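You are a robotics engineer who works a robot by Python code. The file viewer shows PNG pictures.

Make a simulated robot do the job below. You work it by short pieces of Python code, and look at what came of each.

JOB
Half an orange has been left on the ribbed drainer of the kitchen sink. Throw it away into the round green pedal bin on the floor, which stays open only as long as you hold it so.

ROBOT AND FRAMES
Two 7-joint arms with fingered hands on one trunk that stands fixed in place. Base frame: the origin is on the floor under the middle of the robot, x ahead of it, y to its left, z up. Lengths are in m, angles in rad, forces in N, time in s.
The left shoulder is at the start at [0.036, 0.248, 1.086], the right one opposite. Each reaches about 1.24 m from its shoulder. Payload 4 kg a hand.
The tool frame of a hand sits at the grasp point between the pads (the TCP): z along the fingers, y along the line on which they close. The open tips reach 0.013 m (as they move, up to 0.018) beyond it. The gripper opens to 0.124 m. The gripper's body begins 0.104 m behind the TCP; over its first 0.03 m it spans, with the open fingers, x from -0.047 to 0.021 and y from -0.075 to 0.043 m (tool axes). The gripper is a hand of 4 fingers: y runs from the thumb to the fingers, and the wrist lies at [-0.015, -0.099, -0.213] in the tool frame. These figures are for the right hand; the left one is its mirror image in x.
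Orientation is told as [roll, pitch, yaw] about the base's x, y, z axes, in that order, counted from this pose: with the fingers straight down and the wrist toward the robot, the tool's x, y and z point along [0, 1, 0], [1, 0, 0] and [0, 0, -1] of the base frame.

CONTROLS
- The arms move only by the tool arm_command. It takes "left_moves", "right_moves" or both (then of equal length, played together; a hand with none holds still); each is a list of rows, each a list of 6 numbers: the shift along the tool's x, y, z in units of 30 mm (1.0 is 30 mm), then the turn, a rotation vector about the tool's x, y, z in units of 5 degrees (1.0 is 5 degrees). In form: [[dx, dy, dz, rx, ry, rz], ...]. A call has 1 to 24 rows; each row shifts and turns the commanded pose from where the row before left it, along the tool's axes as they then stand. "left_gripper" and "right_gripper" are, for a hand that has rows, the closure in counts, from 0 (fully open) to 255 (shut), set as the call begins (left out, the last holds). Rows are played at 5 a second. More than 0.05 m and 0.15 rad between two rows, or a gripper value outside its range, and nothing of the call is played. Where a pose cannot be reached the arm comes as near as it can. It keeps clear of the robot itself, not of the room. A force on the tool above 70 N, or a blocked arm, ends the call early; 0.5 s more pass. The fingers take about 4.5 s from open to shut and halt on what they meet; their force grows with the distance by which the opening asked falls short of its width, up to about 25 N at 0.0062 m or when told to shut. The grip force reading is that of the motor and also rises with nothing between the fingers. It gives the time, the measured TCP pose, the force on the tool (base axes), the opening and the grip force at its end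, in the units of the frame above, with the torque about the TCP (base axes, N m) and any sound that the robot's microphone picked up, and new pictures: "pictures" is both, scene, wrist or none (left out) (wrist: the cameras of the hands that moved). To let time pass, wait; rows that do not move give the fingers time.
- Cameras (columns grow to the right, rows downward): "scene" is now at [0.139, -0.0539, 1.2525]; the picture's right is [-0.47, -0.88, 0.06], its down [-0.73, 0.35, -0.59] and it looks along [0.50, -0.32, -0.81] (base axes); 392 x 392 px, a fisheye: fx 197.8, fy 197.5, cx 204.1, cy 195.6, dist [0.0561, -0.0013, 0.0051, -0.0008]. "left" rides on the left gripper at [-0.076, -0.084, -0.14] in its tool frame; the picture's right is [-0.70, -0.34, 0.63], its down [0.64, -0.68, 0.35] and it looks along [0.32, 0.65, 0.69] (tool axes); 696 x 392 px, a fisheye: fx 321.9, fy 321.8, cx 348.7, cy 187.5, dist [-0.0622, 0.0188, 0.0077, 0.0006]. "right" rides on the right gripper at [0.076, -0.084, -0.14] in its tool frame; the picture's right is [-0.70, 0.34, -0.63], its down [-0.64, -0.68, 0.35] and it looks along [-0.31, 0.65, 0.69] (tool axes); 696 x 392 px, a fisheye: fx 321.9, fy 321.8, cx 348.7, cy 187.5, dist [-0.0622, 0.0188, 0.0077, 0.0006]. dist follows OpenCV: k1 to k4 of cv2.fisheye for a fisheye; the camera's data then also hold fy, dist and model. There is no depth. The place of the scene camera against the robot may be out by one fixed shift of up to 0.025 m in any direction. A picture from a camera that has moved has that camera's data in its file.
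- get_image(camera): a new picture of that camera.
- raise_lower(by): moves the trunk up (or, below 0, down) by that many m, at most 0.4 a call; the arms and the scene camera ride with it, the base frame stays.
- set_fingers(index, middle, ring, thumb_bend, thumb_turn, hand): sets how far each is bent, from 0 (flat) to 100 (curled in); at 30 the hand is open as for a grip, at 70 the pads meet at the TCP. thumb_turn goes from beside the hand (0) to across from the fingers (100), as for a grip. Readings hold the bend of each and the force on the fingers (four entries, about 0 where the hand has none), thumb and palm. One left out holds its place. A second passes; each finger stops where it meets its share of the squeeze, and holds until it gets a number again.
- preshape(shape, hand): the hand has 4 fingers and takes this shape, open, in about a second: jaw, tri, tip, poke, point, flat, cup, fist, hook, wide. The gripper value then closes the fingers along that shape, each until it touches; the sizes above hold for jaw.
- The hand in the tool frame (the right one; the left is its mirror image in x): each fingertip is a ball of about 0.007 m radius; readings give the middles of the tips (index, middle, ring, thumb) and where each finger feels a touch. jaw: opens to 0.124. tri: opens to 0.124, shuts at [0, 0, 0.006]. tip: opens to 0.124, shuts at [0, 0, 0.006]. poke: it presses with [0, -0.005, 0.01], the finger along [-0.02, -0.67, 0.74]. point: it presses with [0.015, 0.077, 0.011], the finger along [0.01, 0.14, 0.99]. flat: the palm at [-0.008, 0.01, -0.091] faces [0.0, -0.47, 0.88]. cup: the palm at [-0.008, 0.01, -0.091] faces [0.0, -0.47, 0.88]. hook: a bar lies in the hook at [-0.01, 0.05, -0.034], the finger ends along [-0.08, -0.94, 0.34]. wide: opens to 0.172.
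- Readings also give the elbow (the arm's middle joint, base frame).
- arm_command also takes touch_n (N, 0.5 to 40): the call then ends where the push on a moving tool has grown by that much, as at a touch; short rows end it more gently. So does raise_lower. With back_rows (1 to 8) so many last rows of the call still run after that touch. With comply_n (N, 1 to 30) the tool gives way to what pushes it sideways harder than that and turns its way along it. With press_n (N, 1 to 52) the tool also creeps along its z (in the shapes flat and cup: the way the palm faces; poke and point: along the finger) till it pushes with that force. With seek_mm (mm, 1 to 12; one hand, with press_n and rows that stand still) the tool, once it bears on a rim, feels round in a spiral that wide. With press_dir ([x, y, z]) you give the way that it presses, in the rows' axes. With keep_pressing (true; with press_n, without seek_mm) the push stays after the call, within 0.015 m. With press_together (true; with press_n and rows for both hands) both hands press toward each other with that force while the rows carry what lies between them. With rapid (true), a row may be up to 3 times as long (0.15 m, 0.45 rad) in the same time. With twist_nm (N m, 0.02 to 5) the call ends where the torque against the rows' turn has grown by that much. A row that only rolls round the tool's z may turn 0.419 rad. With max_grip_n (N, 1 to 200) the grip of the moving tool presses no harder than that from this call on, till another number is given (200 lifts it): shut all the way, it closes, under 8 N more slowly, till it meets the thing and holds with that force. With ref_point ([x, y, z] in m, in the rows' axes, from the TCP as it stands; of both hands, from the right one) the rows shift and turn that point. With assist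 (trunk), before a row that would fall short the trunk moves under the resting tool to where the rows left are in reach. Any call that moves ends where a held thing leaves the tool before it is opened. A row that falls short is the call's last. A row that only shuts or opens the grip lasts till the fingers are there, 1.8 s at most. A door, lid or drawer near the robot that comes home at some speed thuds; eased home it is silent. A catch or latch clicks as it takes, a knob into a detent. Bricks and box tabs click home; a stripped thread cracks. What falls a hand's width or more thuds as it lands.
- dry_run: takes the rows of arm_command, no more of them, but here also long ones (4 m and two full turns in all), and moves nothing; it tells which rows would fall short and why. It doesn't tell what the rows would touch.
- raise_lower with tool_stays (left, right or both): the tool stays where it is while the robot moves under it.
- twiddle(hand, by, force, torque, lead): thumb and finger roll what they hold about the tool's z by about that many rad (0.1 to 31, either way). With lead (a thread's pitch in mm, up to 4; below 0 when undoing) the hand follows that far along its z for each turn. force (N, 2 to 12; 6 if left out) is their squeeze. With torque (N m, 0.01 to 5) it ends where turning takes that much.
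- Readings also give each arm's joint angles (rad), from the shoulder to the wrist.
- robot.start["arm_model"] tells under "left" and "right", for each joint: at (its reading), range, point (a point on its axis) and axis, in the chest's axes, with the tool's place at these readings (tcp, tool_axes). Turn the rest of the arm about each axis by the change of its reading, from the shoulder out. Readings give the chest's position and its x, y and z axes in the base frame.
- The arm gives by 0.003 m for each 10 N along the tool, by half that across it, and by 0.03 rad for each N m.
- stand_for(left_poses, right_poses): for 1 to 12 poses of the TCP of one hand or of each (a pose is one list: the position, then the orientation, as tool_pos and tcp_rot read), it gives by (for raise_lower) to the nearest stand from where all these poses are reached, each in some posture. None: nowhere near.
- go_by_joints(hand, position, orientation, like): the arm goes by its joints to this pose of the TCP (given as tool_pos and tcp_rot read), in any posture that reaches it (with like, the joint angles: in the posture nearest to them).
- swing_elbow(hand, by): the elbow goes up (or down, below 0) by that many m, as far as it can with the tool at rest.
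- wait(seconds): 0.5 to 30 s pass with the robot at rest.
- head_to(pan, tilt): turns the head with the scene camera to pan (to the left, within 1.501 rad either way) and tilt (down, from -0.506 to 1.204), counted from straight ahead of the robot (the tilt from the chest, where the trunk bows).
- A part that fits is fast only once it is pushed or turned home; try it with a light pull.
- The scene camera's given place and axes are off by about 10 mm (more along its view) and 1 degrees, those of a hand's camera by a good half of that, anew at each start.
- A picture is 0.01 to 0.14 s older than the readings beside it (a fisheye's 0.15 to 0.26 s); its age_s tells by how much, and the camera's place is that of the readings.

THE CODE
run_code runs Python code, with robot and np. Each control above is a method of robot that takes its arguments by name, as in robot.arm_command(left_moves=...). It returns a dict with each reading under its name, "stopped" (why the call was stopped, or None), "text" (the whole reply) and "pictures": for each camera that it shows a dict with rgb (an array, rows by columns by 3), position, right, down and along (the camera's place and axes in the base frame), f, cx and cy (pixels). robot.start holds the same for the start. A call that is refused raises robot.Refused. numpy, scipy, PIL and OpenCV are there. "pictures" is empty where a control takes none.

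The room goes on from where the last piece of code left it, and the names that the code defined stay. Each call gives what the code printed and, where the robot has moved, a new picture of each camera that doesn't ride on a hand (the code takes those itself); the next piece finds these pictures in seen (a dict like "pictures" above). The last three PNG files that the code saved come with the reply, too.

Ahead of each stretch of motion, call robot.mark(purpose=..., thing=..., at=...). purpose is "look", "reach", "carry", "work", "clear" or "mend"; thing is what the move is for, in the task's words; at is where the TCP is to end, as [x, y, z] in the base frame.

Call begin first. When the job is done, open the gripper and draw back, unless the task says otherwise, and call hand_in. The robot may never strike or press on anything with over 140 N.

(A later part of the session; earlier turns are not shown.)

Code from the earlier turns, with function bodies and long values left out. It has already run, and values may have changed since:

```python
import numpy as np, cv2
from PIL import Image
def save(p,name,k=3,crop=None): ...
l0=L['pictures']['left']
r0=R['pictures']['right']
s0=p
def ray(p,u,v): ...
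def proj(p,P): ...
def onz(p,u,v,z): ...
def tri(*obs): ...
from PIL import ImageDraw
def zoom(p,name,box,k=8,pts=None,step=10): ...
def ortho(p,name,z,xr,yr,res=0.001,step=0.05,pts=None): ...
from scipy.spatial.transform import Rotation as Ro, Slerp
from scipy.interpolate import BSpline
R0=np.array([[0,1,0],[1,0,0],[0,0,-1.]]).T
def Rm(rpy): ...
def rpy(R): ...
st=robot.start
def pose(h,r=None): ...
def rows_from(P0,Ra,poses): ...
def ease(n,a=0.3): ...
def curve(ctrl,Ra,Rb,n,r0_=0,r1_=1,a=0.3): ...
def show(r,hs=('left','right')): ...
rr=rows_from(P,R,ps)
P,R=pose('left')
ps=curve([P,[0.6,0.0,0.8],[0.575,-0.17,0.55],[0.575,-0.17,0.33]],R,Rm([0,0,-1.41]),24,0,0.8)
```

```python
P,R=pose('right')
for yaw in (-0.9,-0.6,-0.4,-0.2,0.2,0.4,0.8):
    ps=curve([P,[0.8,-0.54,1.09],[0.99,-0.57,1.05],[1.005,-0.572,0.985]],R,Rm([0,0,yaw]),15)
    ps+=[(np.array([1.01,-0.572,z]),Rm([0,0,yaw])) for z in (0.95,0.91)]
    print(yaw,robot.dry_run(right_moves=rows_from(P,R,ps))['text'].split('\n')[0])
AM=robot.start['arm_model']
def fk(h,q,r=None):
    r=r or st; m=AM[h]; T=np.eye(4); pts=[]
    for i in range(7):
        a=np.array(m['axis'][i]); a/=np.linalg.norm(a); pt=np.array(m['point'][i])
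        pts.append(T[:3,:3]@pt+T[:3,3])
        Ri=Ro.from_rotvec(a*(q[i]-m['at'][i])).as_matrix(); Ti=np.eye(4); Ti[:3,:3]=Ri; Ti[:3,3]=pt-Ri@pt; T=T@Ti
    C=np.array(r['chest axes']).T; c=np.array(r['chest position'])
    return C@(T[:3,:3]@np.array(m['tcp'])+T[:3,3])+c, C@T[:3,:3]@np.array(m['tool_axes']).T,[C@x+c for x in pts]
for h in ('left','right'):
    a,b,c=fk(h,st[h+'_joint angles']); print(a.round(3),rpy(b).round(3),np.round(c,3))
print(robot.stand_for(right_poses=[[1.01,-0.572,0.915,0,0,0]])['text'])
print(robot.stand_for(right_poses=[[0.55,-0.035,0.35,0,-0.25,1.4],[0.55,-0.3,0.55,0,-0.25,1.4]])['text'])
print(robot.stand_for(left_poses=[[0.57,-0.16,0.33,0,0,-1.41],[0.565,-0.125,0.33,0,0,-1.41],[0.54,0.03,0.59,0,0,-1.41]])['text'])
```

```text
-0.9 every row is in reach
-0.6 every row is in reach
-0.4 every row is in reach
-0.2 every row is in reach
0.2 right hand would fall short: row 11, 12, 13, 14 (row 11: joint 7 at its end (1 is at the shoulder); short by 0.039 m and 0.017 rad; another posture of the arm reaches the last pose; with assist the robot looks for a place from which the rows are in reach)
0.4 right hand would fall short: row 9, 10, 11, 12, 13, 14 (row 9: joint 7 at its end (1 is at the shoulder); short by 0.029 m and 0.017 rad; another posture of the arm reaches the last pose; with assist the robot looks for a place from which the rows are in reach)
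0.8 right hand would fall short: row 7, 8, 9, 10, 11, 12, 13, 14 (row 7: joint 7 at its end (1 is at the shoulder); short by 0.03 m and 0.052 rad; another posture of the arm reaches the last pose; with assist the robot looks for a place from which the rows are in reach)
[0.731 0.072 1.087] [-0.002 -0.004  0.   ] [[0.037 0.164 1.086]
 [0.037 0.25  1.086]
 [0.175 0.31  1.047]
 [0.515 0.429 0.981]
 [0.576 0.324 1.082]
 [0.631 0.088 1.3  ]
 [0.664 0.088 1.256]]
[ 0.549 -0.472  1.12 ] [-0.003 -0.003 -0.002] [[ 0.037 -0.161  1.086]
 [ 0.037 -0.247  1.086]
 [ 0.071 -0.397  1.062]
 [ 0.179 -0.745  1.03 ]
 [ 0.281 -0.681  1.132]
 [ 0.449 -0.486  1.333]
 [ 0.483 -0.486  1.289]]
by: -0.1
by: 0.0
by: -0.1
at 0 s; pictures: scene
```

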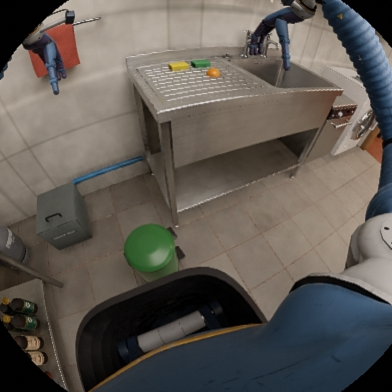

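```python
from scipy.optimize import least_squares
def ik(h,P,R,q0,r=None,w=0.02):
    rg=np.array(AM[h]['range']); q0=np.clip(q0,rg[:,0]+1e-3,rg[:,1]-1e-3)
    def f(q):
        a,b,_=fk(h,q,r); return np.r_[(a-P)*3,Ro.from_matrix(b@R.T).as_rotvec(),w*(q-q0)]
    o=least_squares(f,q0,bounds=(rg[:,0],rg[:,1])); return o.x,np.linalg.norm(o.fun[:6])
P,R=pose('right')
g=Rm([0,0,-0.25])
pre=[(np.array([1.0,-0.57,1.02]),g),(np.array([1.01,-0.572,0.915]),g),(np.array([1.0,-0.57,1.0]),g),(np.array([0.6,-0.45,0.98]),g)]
for o in ([0,-0.25,1.4],[0.2,-0.2,0.9],[0.3,-0.1,0.6],[0.4,0,0.3],[0.45,0,0.0],[0.45,0.1,-0.3]):
    ps=pre+[(np.array([0.55,-0.35,0.6]),Rm(o)),(np.array([0.55,-0.1,0.45]),Rm(o)),(np.array([0.55,-0.035,0.35]),Rm(o))]
    print(o,robot.dry_run(right_moves=rows_from(P,R,ps))['text'].split('\n')[0])
    q=np.array(st['right_joint angles']); a,b=P,R
    for Q,S in ps:
        for X,Y in curve([a,Q],b,S,5): q,e=ik('right',X,Y,q)
        a,b=Q,S
        if Q[2]<0.95: print('   ',Q,q.round(2),round(e,3),'elb',fk('right',q)[2][3].round(2),'wr',fk('right',q)[2][5].round(2))
```

```text
[0, -0.25, 1.4] right hand would fall short: row 5, 6 (row 5: joint 7 at its end (1 is at the shoulder); short by 0.192 m and 0.803 rad; another posture of the arm reaches the last pose; with assist the robot looks for a place from which the rows are in reach)
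    [ 1.01  -0.572  0.915] [ 1.4   0.66 -0.7   0.91 -2.38  1.29 -2.87] 0.0 elb [ 0.45 -0.55  0.99] wr [ 0.91 -0.56  1.13]
    [ 0.55 -0.35  0.6 ] [ 1.86  1.11 -2.57  1.89 -2.86 -0.42 -2.45] 0.194 elb [ 0.29 -0.7   1.09] wr [ 0.52 -0.49  0.74]
    [ 0.55 -0.1   0.45] [ 1.46  0.74 -2.25  1.81 -2.81 -0.09 -2.43] 0.0 elb [ 0.42 -0.57  0.97] wr [ 0.54 -0.25  0.63]
    [ 0.55  -0.035  0.35 ] [ 1.23  0.59 -2.12  1.6  -2.82 -0.08 -2.48] 0.0 elb [ 0.43 -0.51  0.87] wr [ 0.54 -0.18  0.53]
[0.2, -0.2, 0.9] right hand would fall short: row 5, 6 (row 5: joint 7 at its end (1 is at the shoulder); short by 0.11 m and 0.332 rad; another posture of the arm reaches the last pose; with assist the robot looks for a place from which the rows are in reach)
    [ 1.01  -0.572  0.915] [ 1.4   0.66 -0.7   0.91 -2.38  1.29 -2.87] 0.0 elb [ 0.45 -0.55  0.99] wr [ 0.91 -0.56  1.13]
    [ 0.55 -0.35  0.6 ] [ 1.93  1.2  -2.57  2.06 -1.91  0.01 -3.  ] 0.142 elb [ 0.25 -0.72  1.1 ] wr [ 0.48 -0.46  0.78]
    [ 0.55 -0.1   0.45] [ 1.23  0.84 -1.96  1.87 -2.86  0.19 -2.1 ] 0.0 elb [ 0.36 -0.61  0.91] wr [ 0.51 -0.24  0.63]
    [ 0.55  -0.035  0.35 ] [ 0.99  0.68 -1.8   1.66 -2.86  0.19 -2.21] 0.0 elb [ 0.36 -0.55  0.8 ] wr [ 0.51 -0.18  0.53]
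[0.3, -0.1, 0.6] right hand would fall short: row 5 (row 5: joint 7 at its end (1 is at the shoulder); short by 0.032 m and 0.07 rad; another posture of the arm reaches the last pose; with assist the robot looks for a place from which the rows are in reach)
    [ 1.01  -0.572  0.915] [ 1.4   0.66 -0.7   0.91 -2.38  1.29 -2.87] 0.0 elb [ 0.45 -0.55  0.99] wr [ 0.91 -0.56  1.13]
    [ 0.55 -0.35  0.6 ] [ 1.45  1.34 -1.94  2.04 -1.73  0.28 -3.  ] 0.038 elb [ 0.18 -0.75  1.04] wr [ 0.49 -0.47  0.79]
    [ 0.55 -0.1   0.45] [ 0.87  0.87 -1.5   1.9  -2.6   0.46 -2.29] 0.0 elb [ 0.28 -0.62  0.82] wr [ 0.5  -0.23  0.64]
    [ 0.55  -0.035  0.35 ] [ 0.75  0.69 -1.47  1.69 -2.73  0.42 -2.26] 0.0 elb [ 0.29 -0.55  0.74] wr [ 0.5  -0.17  0.54]
[0.4, 0, 0.3] every row is in reach
    [ 1.01  -0.572  0.915] [ 1.4   0.66 -0.7   0.91 -2.38  1.29 -2.87] 0.0 elb [ 0.45 -0.55  0.99] wr [ 0.91 -0.56  1.13]
    [ 0.55 -0.35  0.6 ] [ 0.41  1.29 -0.76  2.05 -1.93  0.57 -2.68] 0.0 elb [ 0.11 -0.74  0.93] wr [ 0.48 -0.47  0.79]
    [ 0.55 -0.1   0.45] [ 0.37  0.73 -0.85  1.93 -2.58  0.78 -2.4 ] 0.0 elb [ 0.16 -0.57  0.7 ] wr [ 0.48 -0.22  0.64]
    [ 0.55  -0.035  0.35 ] [ 0.35  0.55 -0.91  1.71 -2.7   0.68 -2.43] 0.0 elb [ 0.16 -0.5   0.64] wr [ 0.48 -0.16  0.54]
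[0.45, 0, 0.0] right hand would fall short: row 7 (row 7: joint 5 at its end (1 is at the shoulder); short by 0.046 m and 0.0 rad; another posture of the arm reaches the last pose; with assist the robot looks for a place from which the rows are in reach)
    [ 1.01  -0.572  0.915] [ 1.4   0.66 -0.7   0.91 -2.38  1.29 -2.87] 0.0 elb [ 0.45 -0.55  0.99] wr [ 0.91 -0.56  1.13]
    [ 0.55 -0.35  0.6 ] [ 0.33  1.31 -0.73  2.12 -2.38  0.55 -2.05] 0.0 elb [ 0.09 -0.74  0.94] wr [ 0.45 -0.46  0.79]
    [ 0.55 -0.1   0.45] [ 0.23  0.65 -0.72  1.97 -2.86  0.85 -2.08] 0.001 elb [ 0.11 -0.54  0.66] wr [ 0.45 -0.21  0.64]
    [ 0.55  -0.035  0.35 ] [-0.06 -0.07 -0.14  1.75 -2.86  0.88 -3.  ] 0.01 elb [-0.02 -0.21  0.57] wr [ 0.45 -0.14  0.53]
[0.45, 0.1, -0.3] right hand would fall short: row 6, 7 (row 6: joint 5 at its end (1 is at the shoulder); short by 0.1 m and 0.0 rad; another posture of the arm reaches the last pose; with assist the robot looks for a place from which the rows are in reach)
    [ 1.01  -0.572  0.915] [ 1.4   0.66 -0.7   0.91 -2.38  1.29 -2.87] 0.0 elb [ 0.45 -0.55  0.99] wr [ 0.91 -0.56  1.13]
    [ 0.55 -0.35  0.6 ] [ 0.29  1.27 -0.67  2.17 -2.56  0.79 -1.65] 0.0 elb [ 0.09 -0.74  0.92] wr [ 0.44 -0.43  0.79]
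    [ 0.55 -0.1   0.45] [ 0.33  0.68 -0.82  1.98 -2.86  1.03 -1.73] 0.095 elb [ 0.14 -0.55  0.68] wr [ 0.47 -0.2   0.65]
    [ 0.55  -0.035  0.35 ] [ 1.52  0.22 -2.57  1.76 -2.86  0.93 -0.2 ] 0.156 elb [ 0.53 -0.34  0.96] wr [ 0.47 -0.07  0.57]
at 0 s; pictures: scene
```

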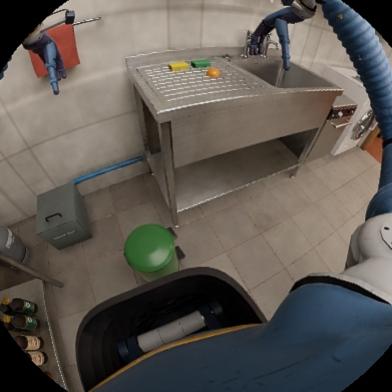

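```python
P,R=pose('right')
G=Rm([0,0,-0.25])
tgt=[1.006,-0.572,0.975]
ps=curve([P,[0.8,-0.54,1.09],[0.995,-0.57,1.05],tgt],R,G,16,0,0.85)
rr=rows_from(P,R,ps)
d=robot.dry_run(right_moves=rr)['text']; print(d)
if d.startswith('every'):
    robot.mark(purpose='reach',thing='half an orange',at=[1.01,-0.572,0.915])
    st=robot.arm_command(right_moves=rr,right_gripper=55,pictures='both'); show(st,['right'])
    r1=robot.get_image(camera='right')['pictures']['right']; st1=st
    save(r1,'r.png',2)
    ortho(r1,'a.png',0.9,(0.8,1.25),(-0.8,-0.35),0.0005)
```

```text
every row is in reach
right fingertips at the last pose, as now bent (base frame): [[1.075, -0.58, 0.973], [1.07, -0.597, 0.973], [1.067, -0.614, 0.978], [0.939, -0.554, 0.977]]
t 4.5 stopped None
  right tool_pos [1.0048, -0.57, 0.9782]
  right tcp_rot [0.002, -0.002, -0.25]
  right ft_force [-0.7, -0.2, 0.2]
  right torque [0.04, 0.0, 0.02]
  right finger_gap 0.0968
  right grip_force 0.0
  right bend [39.0, 39.0, 39.0, 39.0, 99.0]
  right finger forces [0.0, 0.0, 0.0, 0.1, 0.0, 0.0]
  right fingertips [[0.0085, 0.0548, 0.005], [-0.0094, 0.0558, 0.0046], [-0.0252, 0.0564, -0.0004], [0.0, -0.0569, 0.0034]]
  right joint angles [1.484, 0.688, -0.756, 0.951, -2.339, 1.363, -2.841]
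  right elbow [0.4503, -0.5613, 1.0223]
  right joints allow a turn about the tool's z of: [1.396, -0.175]
  trunk travel left (down, up): [-0.248, 0.23]
  chest position: [0.0042, -0.0026, 1.0896]
  chest axes: [[0.991, 0.0003, -0.1338], [0.0, 1.0, 0.0021], [0.1338, -0.0021, 0.991]]
  head pan, tilt: [-0.492, 0.82]
at 4 s; pictures: scene, r.png, a.png
```

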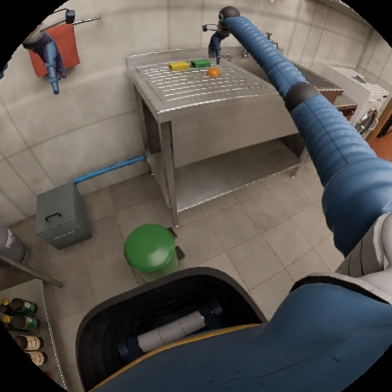

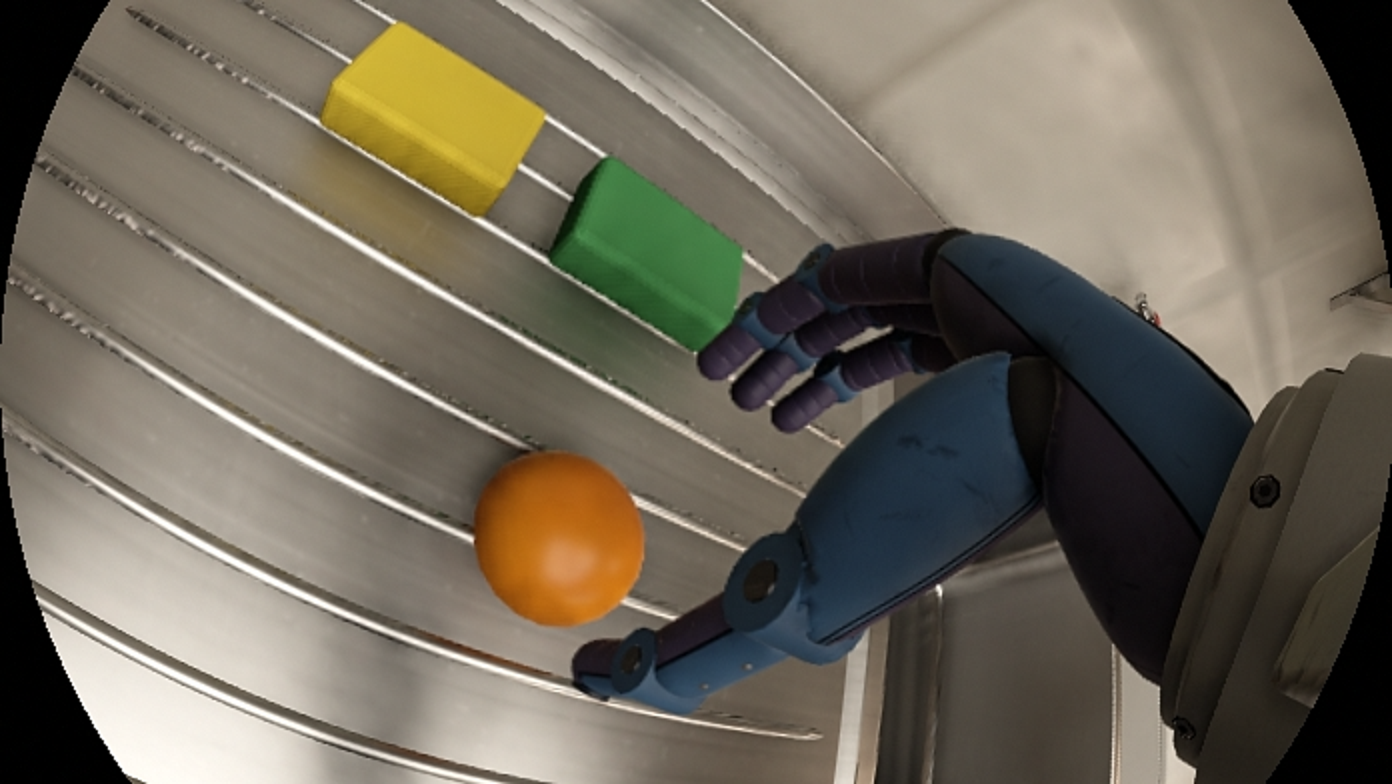

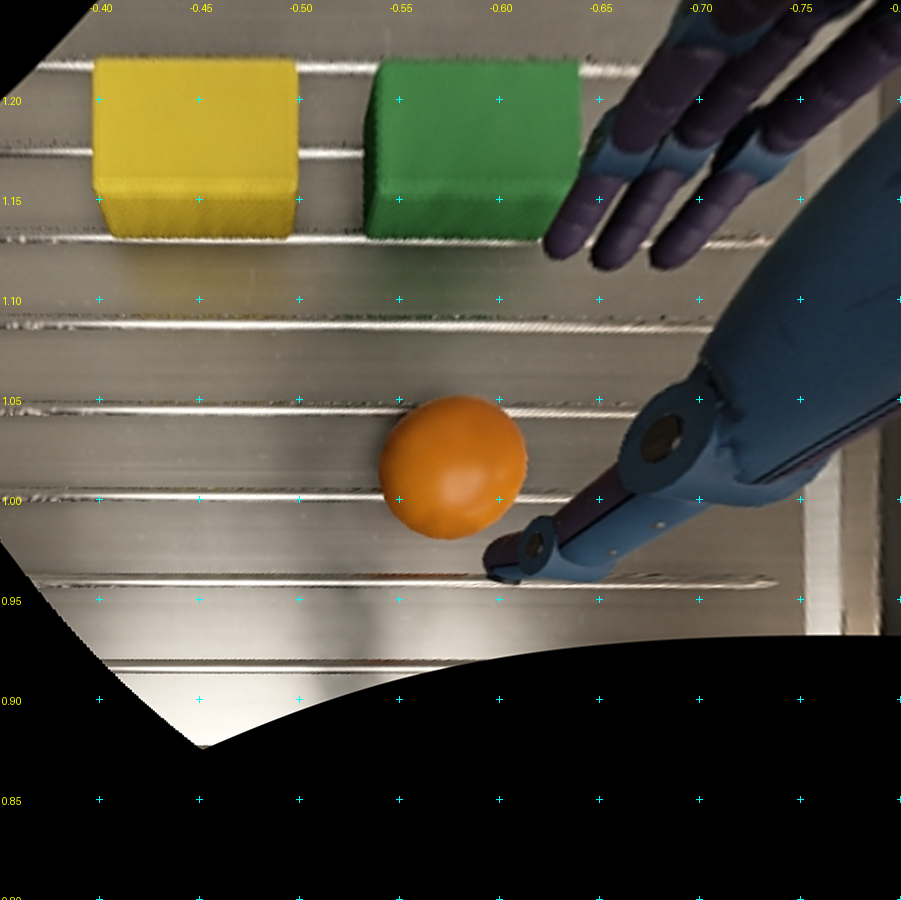

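```python
def tipsW(h,r=None):
    r=r or st; P,R=pose(h,r); return np.array(r[h+'_fingertips'])@R.T+P
zoom(r1,'a.png',(220,150,440,360),5,pts=proj(r1,tipsW('right')))
print('green near-left bottom',tri((r0,386.3,82.5),(r1,275,128.5)))
print('green far-left top',tri((r0,398.3,69),(r1,304.5,78)))
print('yel far-left top',tri((r0,362.3,31),(r1,199.5,10.5)))
print('yel far-right top',tri((r0,388.3,57.5),(r1,272.5,57)))
print('yel near-right bot',tri((r0,376,72.5),(r1,240,108)))
def contour(p):
    hsv=cv2.cvtColor(cv2.resize(p['rgb'],None,fx=4,fy=4,interpolation=cv2.INTER_CUBIC),cv2.COLOR_RGB2HSV)
    m=((hsv[...,0]>6)&(hsv[...,0]<19)&(hsv[...,1]>140)&(hsv[...,2]>50)).astype(np.uint8)
    c=max(cv2.findContours(m,cv2.RETR_EXTERNAL,cv2.CHAIN_APPROX_NONE)[0],key=cv2.contourArea)[:,0]
    return (c+.5)/4-.5
c1=contour(r1)[::8]; c0=contour(r0)[::4]; c0=c0[(c0[:,1]<128)|(c0[:,0]<386)]
az,el=np.meshgrid(np.linspace(0,2*np.pi,90),np.linspace(0,np.pi/2,30))
U=np.c_[(np.cos(el)*np.cos(az)).ravel(),(np.cos(el)*np.sin(az)).ravel(),np.sin(el).ravel()]
from scipy.spatial import ConvexHull
def res(x,obs):
    pts=x[:3]+U*[x[3],x[3],x[4]]; o=[]
    for p_,c in obs:
        E=ConvexHull(proj(p_,pts)).equations; o+=list((c@E[:,:2].T+E[:,2]).max(1))
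    return np.array(o)
o=least_squares(res,[1.01,-0.572,0.9,0.034,0.033],args=([(r1,c1),(r0,c0)],),x_scale=0.001); print(o.x.round(4),o.fun.std())
for z in (0.885,0.89,0.895,0.9):
    o2=least_squares(lambda y:res(np.array([y[0],y[1],z,y[2],y[3]]),[(r1,c1)]),[1.01,-0.572,0.034,0.033],x_scale=0.001); print(z,o2.x.round(4),o2.fun.std())
```

```text
green near-left bottom (array([ 1.1346, -0.5305,  0.8989]), array([0.0029, 0.0029]))
green far-left top (array([ 1.1946, -0.5325,  0.9187]), array([0.0028, 0.0028]))
yel far-left top (array([ 1.205 , -0.401 ,  0.9141]), array([0.0023, 0.0023]))
yel far-right top (array([ 1.1941, -0.4937,  0.9198]), array([0.0024, 0.0024]))
yel near-right bot (array([ 1.1367, -0.4948,  0.8959]), array([0.0009, 0.0009]))
[ 1.0175 -0.577   0.8913  0.0355  0.0328] 0.5686193658850591
0.885 [ 1.0195 -0.5799  0.0365  0.0339] 0.3530231892158866
0.89 [ 1.0179 -0.5777  0.0357  0.0331] 0.35302318921578396
0.895 [ 1.0163 -0.5755  0.0349  0.0324] 0.35302318920928955
0.9 [ 1.0147 -0.5733  0.0341  0.0317] 0.3530231892101061
at 4 s; pictures: a.png
```

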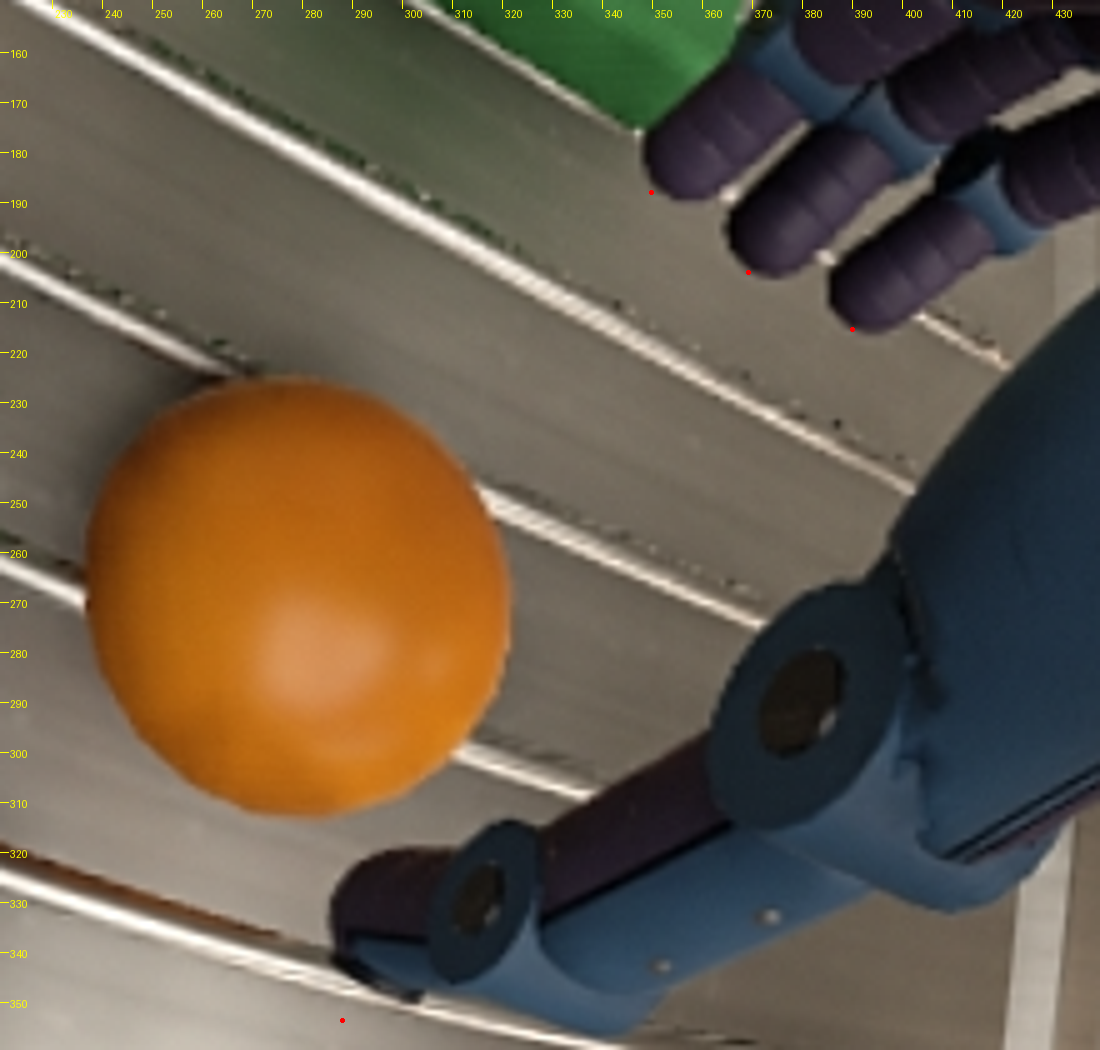

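```python
zoom(r0,'a.png',(260,140,440,390),4,pts=proj(r0,tipsW('right',robot.start)))
zoom(l0,'b.png',(260,140,440,390),4,pts=proj(l0,tipsW('left',robot.start)))
print(proj(r0,tipsW('right',robot.start)),proj(l0,tipsW('left',robot.start)),proj(r1,tipsW('right')))
for p_,h,r in ((r0,'right',robot.start),(r1,'right',st1),(l0,'left',robot.start)):
    P,R=pose(h,r); print((R.T@(p_['position']-P)).round(4),(R.T@p_['along']).round(4),(R.T@p_['right']).round(4))
```

```text
[[358.2656309  174.60026498]
 [375.11335701 191.22858827]
 [396.55092593 202.73301038]
 [282.52342151 374.18209511]] [[338.56162648 174.32932206]
 [322.63873032 189.47245119]
 [300.34334018 201.07210452]
 [414.16866063 371.4570068 ]] [[349.73507156 188.02706332]
 [369.1762691  203.91650175]
 [389.94943502 215.39548259]
 [288.00956967 353.62740938]]
[ 0.0767 -0.0823 -0.1398] [-0.3147  0.6509  0.6909] [-0.6973  0.3352 -0.6336]
[ 0.0754 -0.0813 -0.1396] [-0.316   0.6497  0.6915] [-0.6978  0.3347 -0.6333]
[-0.0766 -0.084  -0.1408] [0.3157 0.6492 0.6921] [-0.6962 -0.337   0.6338]
at 4 s; pictures: a.png, b.png
```

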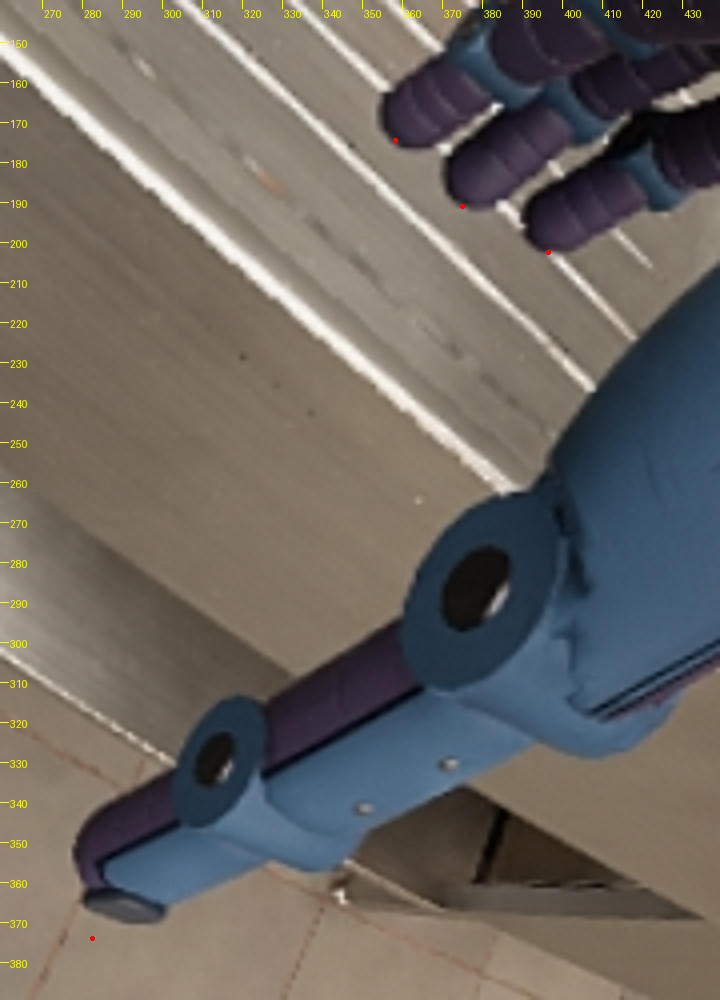

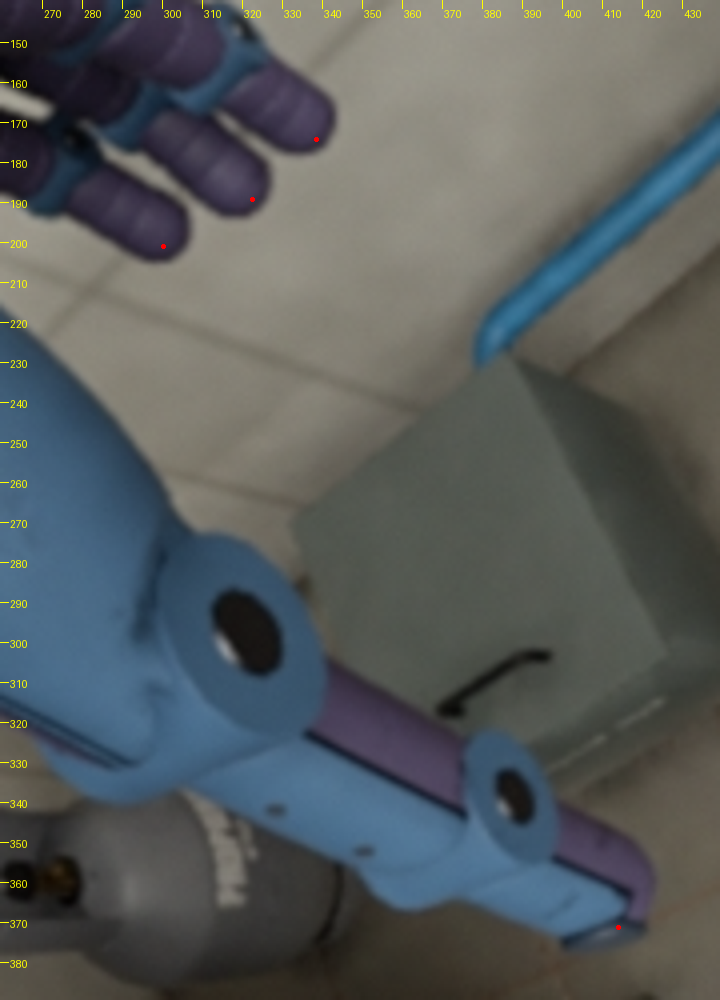

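```python
def tile(p,x,y,w=0.04):
    g=np.arange(-w,w+1e-6,0.001); X,Y=np.meshgrid(x+g,y+g,indexing='ij')
    uv=proj(p,np.c_[X.ravel(),Y.ravel(),np.zeros(X.size)]).astype(np.float32)
    H,W=p['rgb'].shape[:2]
    if uv.min()<2 or uv[:,0].max()>W-3 or uv[:,1].max()>H-3: return None
    im=cv2.remap(p['rgb'].astype(np.float32),uv[:,0].reshape(X.shape),uv[:,1].reshape(X.shape),cv2.INTER_CUBIC)
    if im.min()<15 or im[...,1].std()>9: return None
    red=im[...,0]/(im[...,1]+im[...,2])
    o=[]
    for ax in (1,0):
        pr=cv2.GaussianBlur(np.median(red,ax)[None],(0,0),2)[0]; pr-=np.median(pr); i=pr.argmax()
        if pr[i]<0.015 or abs(g[i])>0.025: return None
        o.append(g[i])
    return proj(p,[x+o[0],y+o[1],0])[0],o
T=[]
for nm,p_ in (('l0',l0),('r0',r0)):
    for i in range(-1,3):
        for j in range(-3,4):
            t=tile(p_,0.463+0.3*i,-0.149+0.3*j)
            if t: T.append((nm,i,j,t[0])); print(nm,i,j,np.round(t[1],3))
def corr(p,c):
    q=dict(p); B=np.c_[p['right'],p['down'],p['along']]
    q['position']=p['position']+B@c[:3]; B2=B@Ro.from_rotvec(c[3:6]).as_matrix()
    q['right'],q['down'],q['along']=B2.T; return q
def intool(p,h,r):
    P,R=pose(h,r); q=dict(p); q['position']=np.array([0.076 if h=='right' else -0.076,-0.0835,-0.14])
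    for k in ('right','down','along'): q[k]=R.T@p[k]
    if h=='left':
        for k in ('position','right','down','along'): q[k]=q[k]*[-1,1,1]
    return q
def tri_res(obs):
    A=np.zeros((3,3)); b=np.zeros(3)
    for p,u,v in obs:
        d=ray(p,u,v); M=np.eye(3)-np.outer(d,d); A+=M; b+=M@p['position']
    X=np.linalg.solve(A,b); return np.concatenate([proj(p,X)[0]-[u,v] for p,u,v in obs])
mir=[((378.3,286.5),(321.3,297.5)),((312.8,329),(388.2,338.5)),((371.8,330.5),(328.3,342)),((350.5,341.5),(350.5,352)),((632.5,245.3),(40.5,235)),((591.5,364.3),(94,366.3))]
tr=np.array([(363,167.7),(379.3,183),(398.8,194)]); tl=np.array([(334.3,169),(318.3,185),(298.3,196.3)])
tips=np.array([[0.008,0.069,0.005],[-0.009,0.069,0.005],[-0.0255,0.070,0]])
sp=[((386.3,82.5),(275,128.5)),((398.3,69),(304.5,78)),((362.3,31),(199.5,10.5)),((388.3,57.5),(272.5,57)),((376,72.5),(240,108))]
bn=[((622.3,285.5),(89.5,211)),((638,301),(78.5,230.5)),((548.5,362),(26,158.5)),((562.5,380),(12.3,177))]
def F(x):
    cl,cr=x[:6],x[6:12]; L=corr(l0,cl); Rr=corr(r0,cr); R1=corr(r1,cr+np.r_[x[16:19],0,0,0]); o=[]
    Lt=corr(intool(l0,'left',robot.start),cl); Rt=corr(intool(r0,'right',robot.start),cr)
    for nm,i,j,uv in T: o+=list((proj(L if nm=='l0' else Rr,[x[12]+x[14]*i,x[13]+x[14]*j,0])[0]-uv)/0.8)
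    for a,b in mir: o+=list(tri_res([(Rt,*a),(Lt,*b)]))
    o+=list((proj(Rt,tips-[0,0,x[15]])-tr).ravel()/1.5)+list((proj(Lt,tips-[0,0,x[15]])-tl).ravel()/1.5)
    for a,b in sp: o+=list(tri_res([(Rr,*a),(R1,*b)])/1.5)
    for a,b in bn: o+=list(tri_res([(L,*a),(Rr,*b)]))
    sg=np.array([.003,.003,.005,.007,.007,.007])
    return np.r_[o,cl/sg,cr/sg,x[15]/0.006,x[16:19]/0.001]
o=least_squares(F,np.r_[np.zeros(12),0.463,-0.149,0.3,0,0,0,0],x_scale=0.001); print(o.x.round(4),o.fun.std())
CL,CR=o.x[:6],o.x[6:12]
o2=least_squares(res,[1.01,-0.572,0.9,0.034,0.033],args=([(corr(r1,CR),c1),(corr(r0,CR),c0)],),x_scale=0.001); print('orange',o2.x.round(4),o2.fun.std())
for a,b in sp: print(tri((corr(r0,CR),*a),(corr(r1,CR),*b)))
for a,b in bn: print(tri((corr(l0,CL),*a),(corr(r0,CR),*b)))
```

```text
l0 1 -2 [-0.002 -0.005]
l0 1 0 [-0.001 -0.003]
l0 1 1 [ 0.    -0.002]
l0 1 2 [ 0.    -0.003]
l0 2 0 [ 0.002 -0.003]
l0 2 1 [ 0.001 -0.002]
r0 1 -2 [-0.002  0.003]
r0 1 -1 [-0.001  0.002]
r0 1 0 [0.    0.001]
r0 1 1 [0.001 0.001]
r0 1 2 [0.001 0.001]
r0 2 1 [0.    0.002]
[ 0.000e+00  0.000e+00  0.000e+00 -1.000e-04  1.000e-04  0.000e+00
 -0.000e+00 -0.000e+00 -0.000e+00 -0.000e+00  0.000e+00  0.000e+00
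  4.632e-01 -1.498e-01  2.998e-01  5.300e-03 -1.100e-03 -1.100e-03
 -7.000e-04] 1.4259101069785372
orange [ 1.0175 -0.577   0.8913  0.0355  0.0328] 0.5661289501648888
(array([ 1.1345, -0.5305,  0.8989]), array([0.0029, 0.0029]))
(array([ 1.1946, -0.5325,  0.9188]), array([0.0028, 0.0028]))
(array([ 1.2049, -0.401 ,  0.9141]), array([0.0023, 0.0023]))
(array([ 1.1941, -0.4937,  0.9199]), array([0.0024, 0.0024]))
(array([ 1.1366, -0.4948,  0.896 ]), array([0.0009, 0.0009]))
(array([ 0.6034, -0.1526,  0.3526]), array([0.0018, 0.0018]))
(array([ 0.5412, -0.1639,  0.3531]), array([0.0008, 0.0008]))
(array([0.5632, 0.1095, 0.3582]), array([0.0014, 0.0014]))
(array([0.497 , 0.1007, 0.3556]), array([0.0015, 0.0015]))
at 4 s; pictures: none, as the robot has not moved
```

```python
dep=[0.105,0.138,0.112,0.122,0.05,0.05]
def F(x):
    cl,cr=x[:6],x[6:12]; L=corr(l0,cl); Rr=corr(r0,cr); R1=corr(r1,cr+np.r_[x[16:19],0,0,0]); o=[]
    Lt=corr(intool(l0,'left',robot.start),cl); Rt=corr(intool(r0,'right',robot.start),cr)
    for nm,i,j,uv in T: o+=list((proj(L if nm=='l0' else Rr,[x[12]+x[14]*i,x[13]+x[14]*j,0])[0]-uv)/0.8)
    for (a,b),d_ in zip(mir,x[19:25]): o+=list((proj(Lt,Rt['position']+d_*ray(Rt,*a))[0]-b)/1.0)
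    o+=list((proj(Rt,tips-[0,0,x[15]])-tr).ravel()/2)+list((proj(Lt,tips-[0,0,x[15]])-tl).ravel()/2)
    for a,b in sp: o+=list(tri_res([(Rr,*a),(R1,*b)])/1.5)
    for a,b in bn: o+=list(tri_res([(L,*a),(Rr,*b)]))
    sg=np.array([.003,.003,.005,.007,.007,.007])
    return np.r_[o,cl/sg,cr/sg,x[15]/0.006,x[16:19]/0.0015,(x[19:25]-dep)/0.01]
o=least_squares(F,np.r_[np.zeros(12),0.463,-0.149,0.3,0,0,0,0,dep],x_scale=0.001); np.set_printoptions(suppress=True); print(o.x.round(4),o.fun.std())
CL,CR=o.x[:6],o.x[6:12]
o2=least_squares(res,[1.01,-0.572,0.9,0.034,0.033],args=([(corr(r1,CR),c1),(corr(r0,CR),c0)],),x_scale=0.001); print('orange',o2.x.round(4),o2.fun.std())
for a,b in sp: print(tri((corr(r0,CR),*a),(corr(r1,CR),*b)))
for a,b in bn: print(tri((corr(l0,CL),*a),(corr(r0,CR),*b)))
```

```text
[-0.003   0.0023  0.0006  0.012   0.0108 -0.0122 -0.0013  0.0007 -0.004
 -0.0096  0.0156 -0.008   0.4649 -0.1746  0.3005  0.0063  0.0009  0.0003
  0.0001  0.1055  0.1252  0.1029  0.1084  0.0292  0.0965] 1.3189797741121954
orange [ 1.0121 -0.578   0.8972  0.035   0.0334] 0.6643988890409721
(array([ 1.1267, -0.5353,  0.9054]), array([0.0005, 0.0005]))
(array([ 1.1832, -0.5367,  0.9267]), array([0.0006, 0.0006]))
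(array([ 1.1858, -0.4089,  0.9248]), array([0.001, 0.001]))
(array([ 1.1767, -0.4978,  0.9309]), array([0.0005, 0.0005]))
(array([ 1.126 , -0.4997,  0.9042]), array([0.0021, 0.0021]))
(array([ 0.605 , -0.1674,  0.3409]), array([0.0004, 0.0004]))
(array([ 0.5419, -0.1786,  0.3425]), array([0.001, 0.001]))
(array([0.5654, 0.0994, 0.3386]), array([0.0006, 0.0006]))
(array([0.4982, 0.0903, 0.3371]), array([0.0008, 0.0008]))
at 4 s; pictures: none, as the robot has not moved
```

```python
mir=mir[:4]
o=least_squares(F,np.r_[np.zeros(12),0.463,-0.149,0.3,0,0,0,0,dep],x_scale=0.001); print(o.x.round(4),o.fun.std()); print(o.fun.round(1))
CL,CR=o.x[:6],o.x[6:12]
o2=least_squares(res,[1.01,-0.572,0.9,0.034,0.033],args=([(corr(r1,CR),c1),(corr(r0,CR),c0)],),x_scale=0.001); print('orange',o2.x.round(4),o2.fun.std())
for a,b in sp: print(tri((corr(r0,CR),*a),(corr(r1,CR),*b)))
for a,b in bn: print(tri((corr(l0,CL),*a),(corr(r0,CR),*b)))
```

```text
[-0.      0.0005  0.0003 -0.0042  0.0018  0.001  -0.0014  0.0028 -0.0053
 -0.0023  0.0013 -0.0009  0.4567 -0.15    0.3001  0.0034 -0.0008 -0.0008
 -0.0005  0.1055  0.1356  0.1132  0.1229  0.05    0.05  ] 0.31018259188422903
[-0.3  0.2 -0.1  0.   0.2  0.  -0.2  0.1  0.4  0.4  0.3  0.1  0.7 -0.5
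  0.4 -0.2  0.  -0.1 -0.2  0.1 -0.4  0.   0.1 -0.   0.1  0.   0.4 -0.5
 -0.1  0.1 -0.4  0.2 -0.  -0.2 -0.1  0.1  0.2  0.3  0.3 -0.   0.   0.1
 -0.3  0.2  0.2  0.2 -0.7 -0.4  0.2  0.2 -0.5 -0.4 -0.   0.2 -0.  -0.5
  0.   0.1 -0.2 -0.3 -0.2 -0.2  0.5  0.4 -0.2 -0.4 -0.3  0.3 -0.2  0.1
  0.1  0.1 -0.2 -0.3 -0.2  0.2 -0.2 -0.4 -0.3  0.2 -0.   0.2  0.1 -0.6
  0.3  0.1 -0.5  0.9 -1.1 -0.3  0.2 -0.1  0.6 -0.6 -0.5 -0.3  0.  -0.2
  0.1  0.1  0.   0. ]
orange [ 1.0119 -0.5757  0.8925  0.0356  0.0329] 0.3588395416606561
(array([ 1.1298, -0.5304,  0.8993]), array([0.0017, 0.0017]))
(array([ 1.1908, -0.5326,  0.9188]), array([0.0016, 0.0016]))
(array([ 1.1958, -0.4011,  0.9173]), array([0.0013, 0.0013]))
(array([ 1.1877, -0.4933,  0.9214]), array([0.0011, 0.0011]))
(array([ 1.1308, -0.4944,  0.8972]), array([0.0004, 0.0004]))
(array([ 0.5987, -0.1522,  0.3461]), array([0.0011, 0.0011]))
(array([ 0.536 , -0.1636,  0.347 ]), array([0.0004, 0.0004]))
(array([0.5581, 0.1116, 0.3523]), array([0.0009, 0.0009]))
(array([0.4915, 0.1026, 0.35  ]), array([0.0011, 0.0011]))
at 4 s; pictures: none, as the robot has not moved
```

```python
P,R=pose('right')
ps=curve([P,[1.0115,-0.5755,0.955],[1.0115,-0.5755,0.93],[1.0115,-0.5755,0.898]],R,G,14,a=0.15)
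rr=rows_from(P,R,ps)+[[0,0,-0.05,0,0,0]]
robot.mark(purpose='reach',thing='half an orange',at=[1.0115,-0.5755,0.903])
st=robot.arm_command(right_moves=rr,touch_n=3,back_rows=1); show(st,['right'])
r2=robot.get_image(camera='right')['pictures']['right']; save(r2,'r.png',2)
```

```text
t 9.1 stopped None
  right tool_pos [1.0123, -0.5762, 0.9087]
  right tcp_rot [0.002, -0.002, -0.252]
  right ft_force [0.3, -0.6, -0.7]
  right torque [0.03, -0.01, 0.03]
  right finger_gap 0.0969
  right grip_force 0.0
  right bend [39.0, 38.0, 39.0, 39.0, 99.0]
  right finger forces [0.0, 0.0, 0.0, 0.0, 0.0, 0.0]
  right fingertips [[0.0085, 0.0548, 0.005], [-0.0094, 0.0558, 0.0046], [-0.0252, 0.0564, -0.0004], [0.0, -0.0569, 0.0034]]
  right joint angles [1.415, 0.696, -0.78, 0.941, -2.327, 1.272, -2.831]
  right elbow [0.4442, -0.5617, 0.9934]
  right joints allow a turn about the tool's z of: [1.396, -0.175]
  a touch in row 14; it went on from row 15
  trunk travel left (down, up): [-0.248, 0.23]
  chest position: [0.0042, -0.0026, 1.0896]
  chest axes: [[0.991, 0.0003, -0.1338], [0.0, 1.0, 0.0021], [0.1338, -0.0021, 0.991]]
  head pan, tilt: [-0.492, 0.82]
at 9 s; pictures: scene, r.png
```

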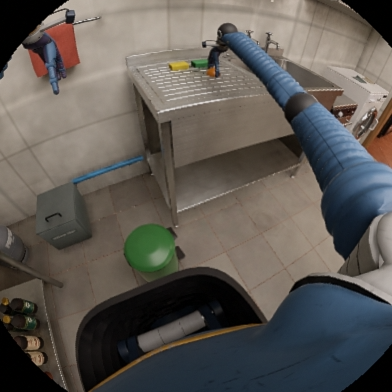

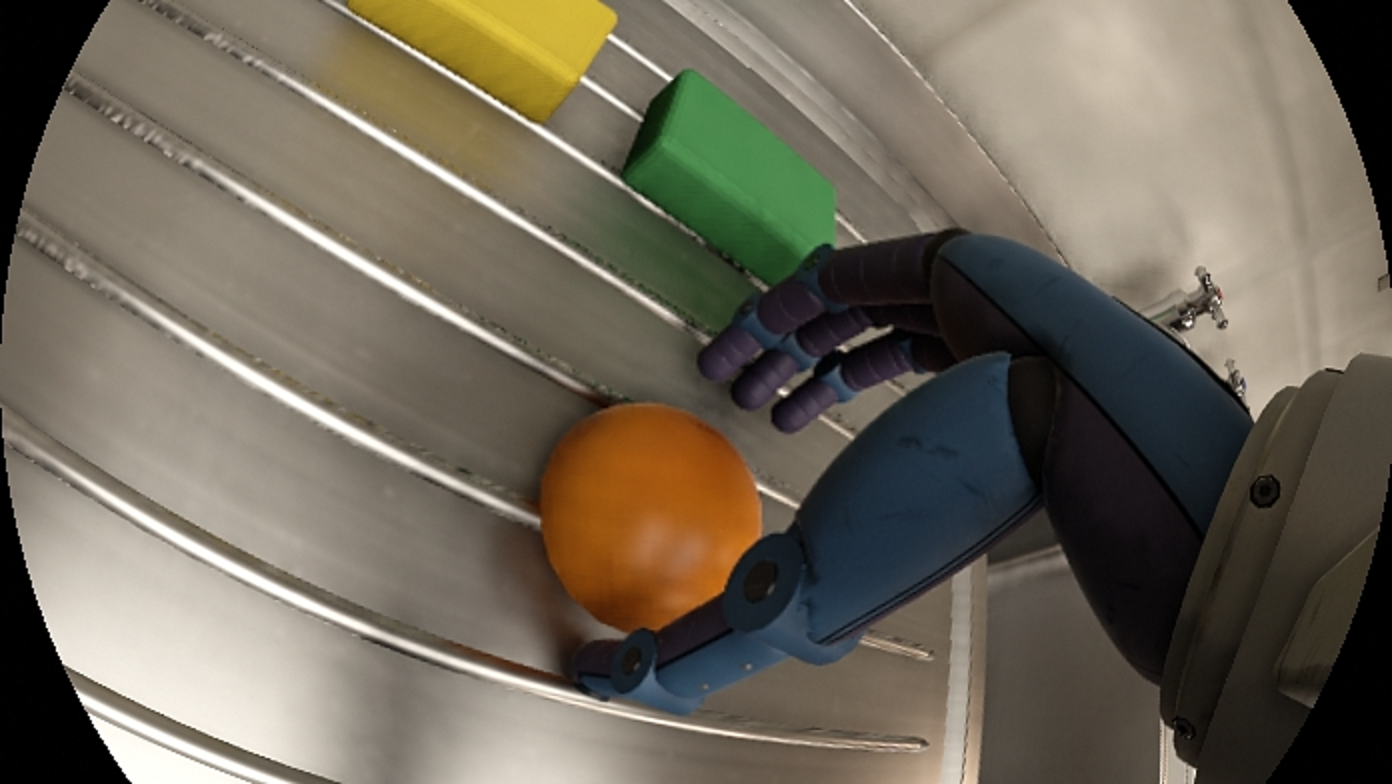

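```python
c2=contour(r2)[::8]; c2=c2[(c2[:,1]<260)|(c2[:,0]<305)]
o2=least_squares(res,[1.01,-0.572,0.9,0.034,0.033],args=([(corr(r1,CR),c1),(corr(r0,CR),c0),(corr(r2,CR),c2)],),x_scale=0.001); print('orange',o2.x.round(4),o2.fun.std())
o3=least_squares(res,[1.01,-0.572,0.9,0.034,0.033],args=([(corr(r1,CR),c1),(corr(r2,CR),c2)],),x_scale=0.001); print('orange',o3.x.round(4),o3.fun.std())
P,R=pose('right'); print(R.T@(o2.x[:3]-P)); print(tipsW('right'))
ortho(corr(r2,CR),'a.png',0.895,(0.9,1.13),(-0.69,-0.46),0.00025,pts=tipsW('right'))
```

```text
orange [ 1.0114 -0.5758  0.8912  0.0353  0.0366] 0.9271499270504499
orange [ 1.012  -0.5765  0.8895  0.0354  0.0377] 0.9865181899581846
[ 0.00013279 -0.00095755  0.01744997]
[[ 1.06750061 -0.58162516  0.90382662]
 [ 1.06400492 -0.5992097   0.90419282]
 [ 1.06063427 -0.61466745  0.9091624 ]
 [ 0.95720554 -0.56200762  0.90518621]]
at 9 s; pictures: a.png
```

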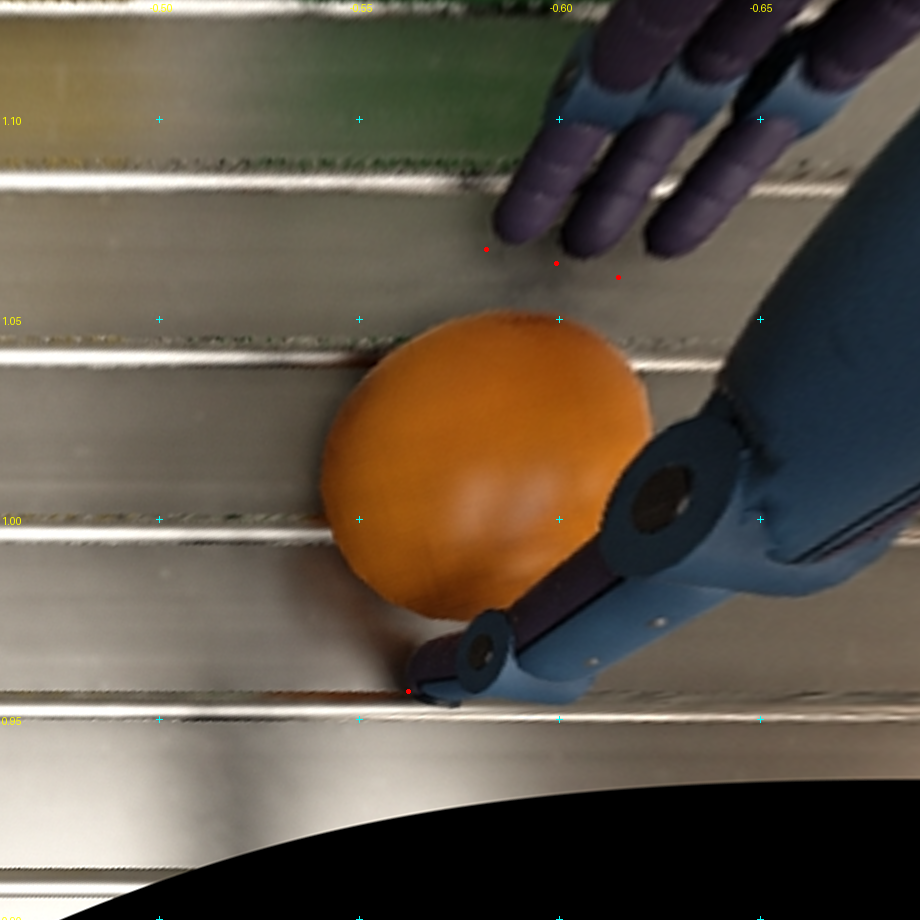

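```python
robot.mark(purpose='reach',thing='half an orange',at=[1.012,-0.576,0.903])
st=robot.arm_command(right_moves=[[0,0,0.005,0,0,0]]*3+[[0,0,0.05,0,0,0]]*4,right_gripper=88,touch_n=2.5); show(st,['right'])
st=robot.arm_command(right_moves=[[0]*6]*3,right_gripper=255,max_grip_n=9); show(st,['right'])
r3=robot.get_image(camera='right')['pictures']['right']; save(r3,'r.png',2)
```

```text
t 11.6 stopped stopped in row 6 (right hand): the force on the tool changed by as much as was asked; the commanded pose now lies on the row's line, as far along as the tool got
  right tool_pos [1.0124, -0.576, 0.9071]
  right tcp_rot [0.002, -0.004, -0.252]
  right ft_force [1.1, 0.3, 1.5]
  right torque [-0.02, -0.07, -0.03]
  right finger_gap 0.081
  right grip_force 0.0
  right bend [44.0, 44.0, 44.0, 45.0, 99.0]
  right finger forces [0.7, 0.8, 0.0, 0.1, 0.1, 0.0]
  right fingertips [[0.0078, 0.0486, 0.0053], [-0.0085, 0.0481, 0.0051], [-0.0255, 0.0477, -0.0006], [0.0002, -0.0484, 0.004]]
  right joint angles [1.412, 0.696, -0.782, 0.944, -2.327, 1.269, -2.827]
  right elbow [0.4443, -0.56, 0.9944]
  right_touch: [[0.0118, 0.0491, 0.0129], [-0.0115, 0.0469, 0.0127], -, -]
  right joints allow a turn about the tool's z of: [1.396, -0.175]
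  trunk travel left (down, up): [-0.248, 0.23]
  chest position: [0.0041, -0.0025, 1.0896]
  chest axes: [[0.991, 0.0003, -0.1337], [0.0, 1.0, 0.002], [0.1337, -0.002, 0.991]]
  head pan, tilt: [-0.492, 0.82]
  stopped in row 6 (right hand): the force on the tool changed by as much as was asked; the commanded pose now lies on the row's line, as far along as the tool got
t 12.9 stopped None
  right tool_pos [1.0126, -0.5762, 0.9088]
  right tcp_rot [0.002, -0.001, -0.252]
  right ft_force [0.0, -0.3, 3.0]
  right torque [0.01, 0.03, 0.03]
  right finger_gap 0.0685
  right grip_force 4.8
  right bend [47.0, 47.0, 51.0, 48.0, 100.0]
  right finger forces [2.3, 1.1, 0.1, 0.0, 4.1, 0.0]
  right fingertips [[0.0081, 0.0414, 0.0045], [-0.0093, 0.0415, 0.005], [-0.0251, 0.0383, -0.0001], [-0.0003, -0.0405, 0.0056]]
  right joint angles [1.414, 0.696, -0.782, 0.941, -2.325, 1.272, -2.829]
  right elbow [0.441, -0.5639, 0.9929]
  right_touch: [[0.0076, 0.0378, 0.0069], [-0.0078, 0.0371, 0.007], -, [0.002, -0.0328, 0.0021]]
  right joints allow a turn about the tool's z of: [1.396, -0.175]
  trunk travel left (down, up): [-0.248, 0.23]
  chest position: [0.0039, -0.0024, 1.0896]
  chest axes: [[0.991, 0.0002, -0.1335], [0.0, 1.0, 0.002], [0.1335, -0.0019, 0.991]]
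  head pan, tilt: [-0.492, 0.82]
at 13 s; pictures: scene, r.png
```

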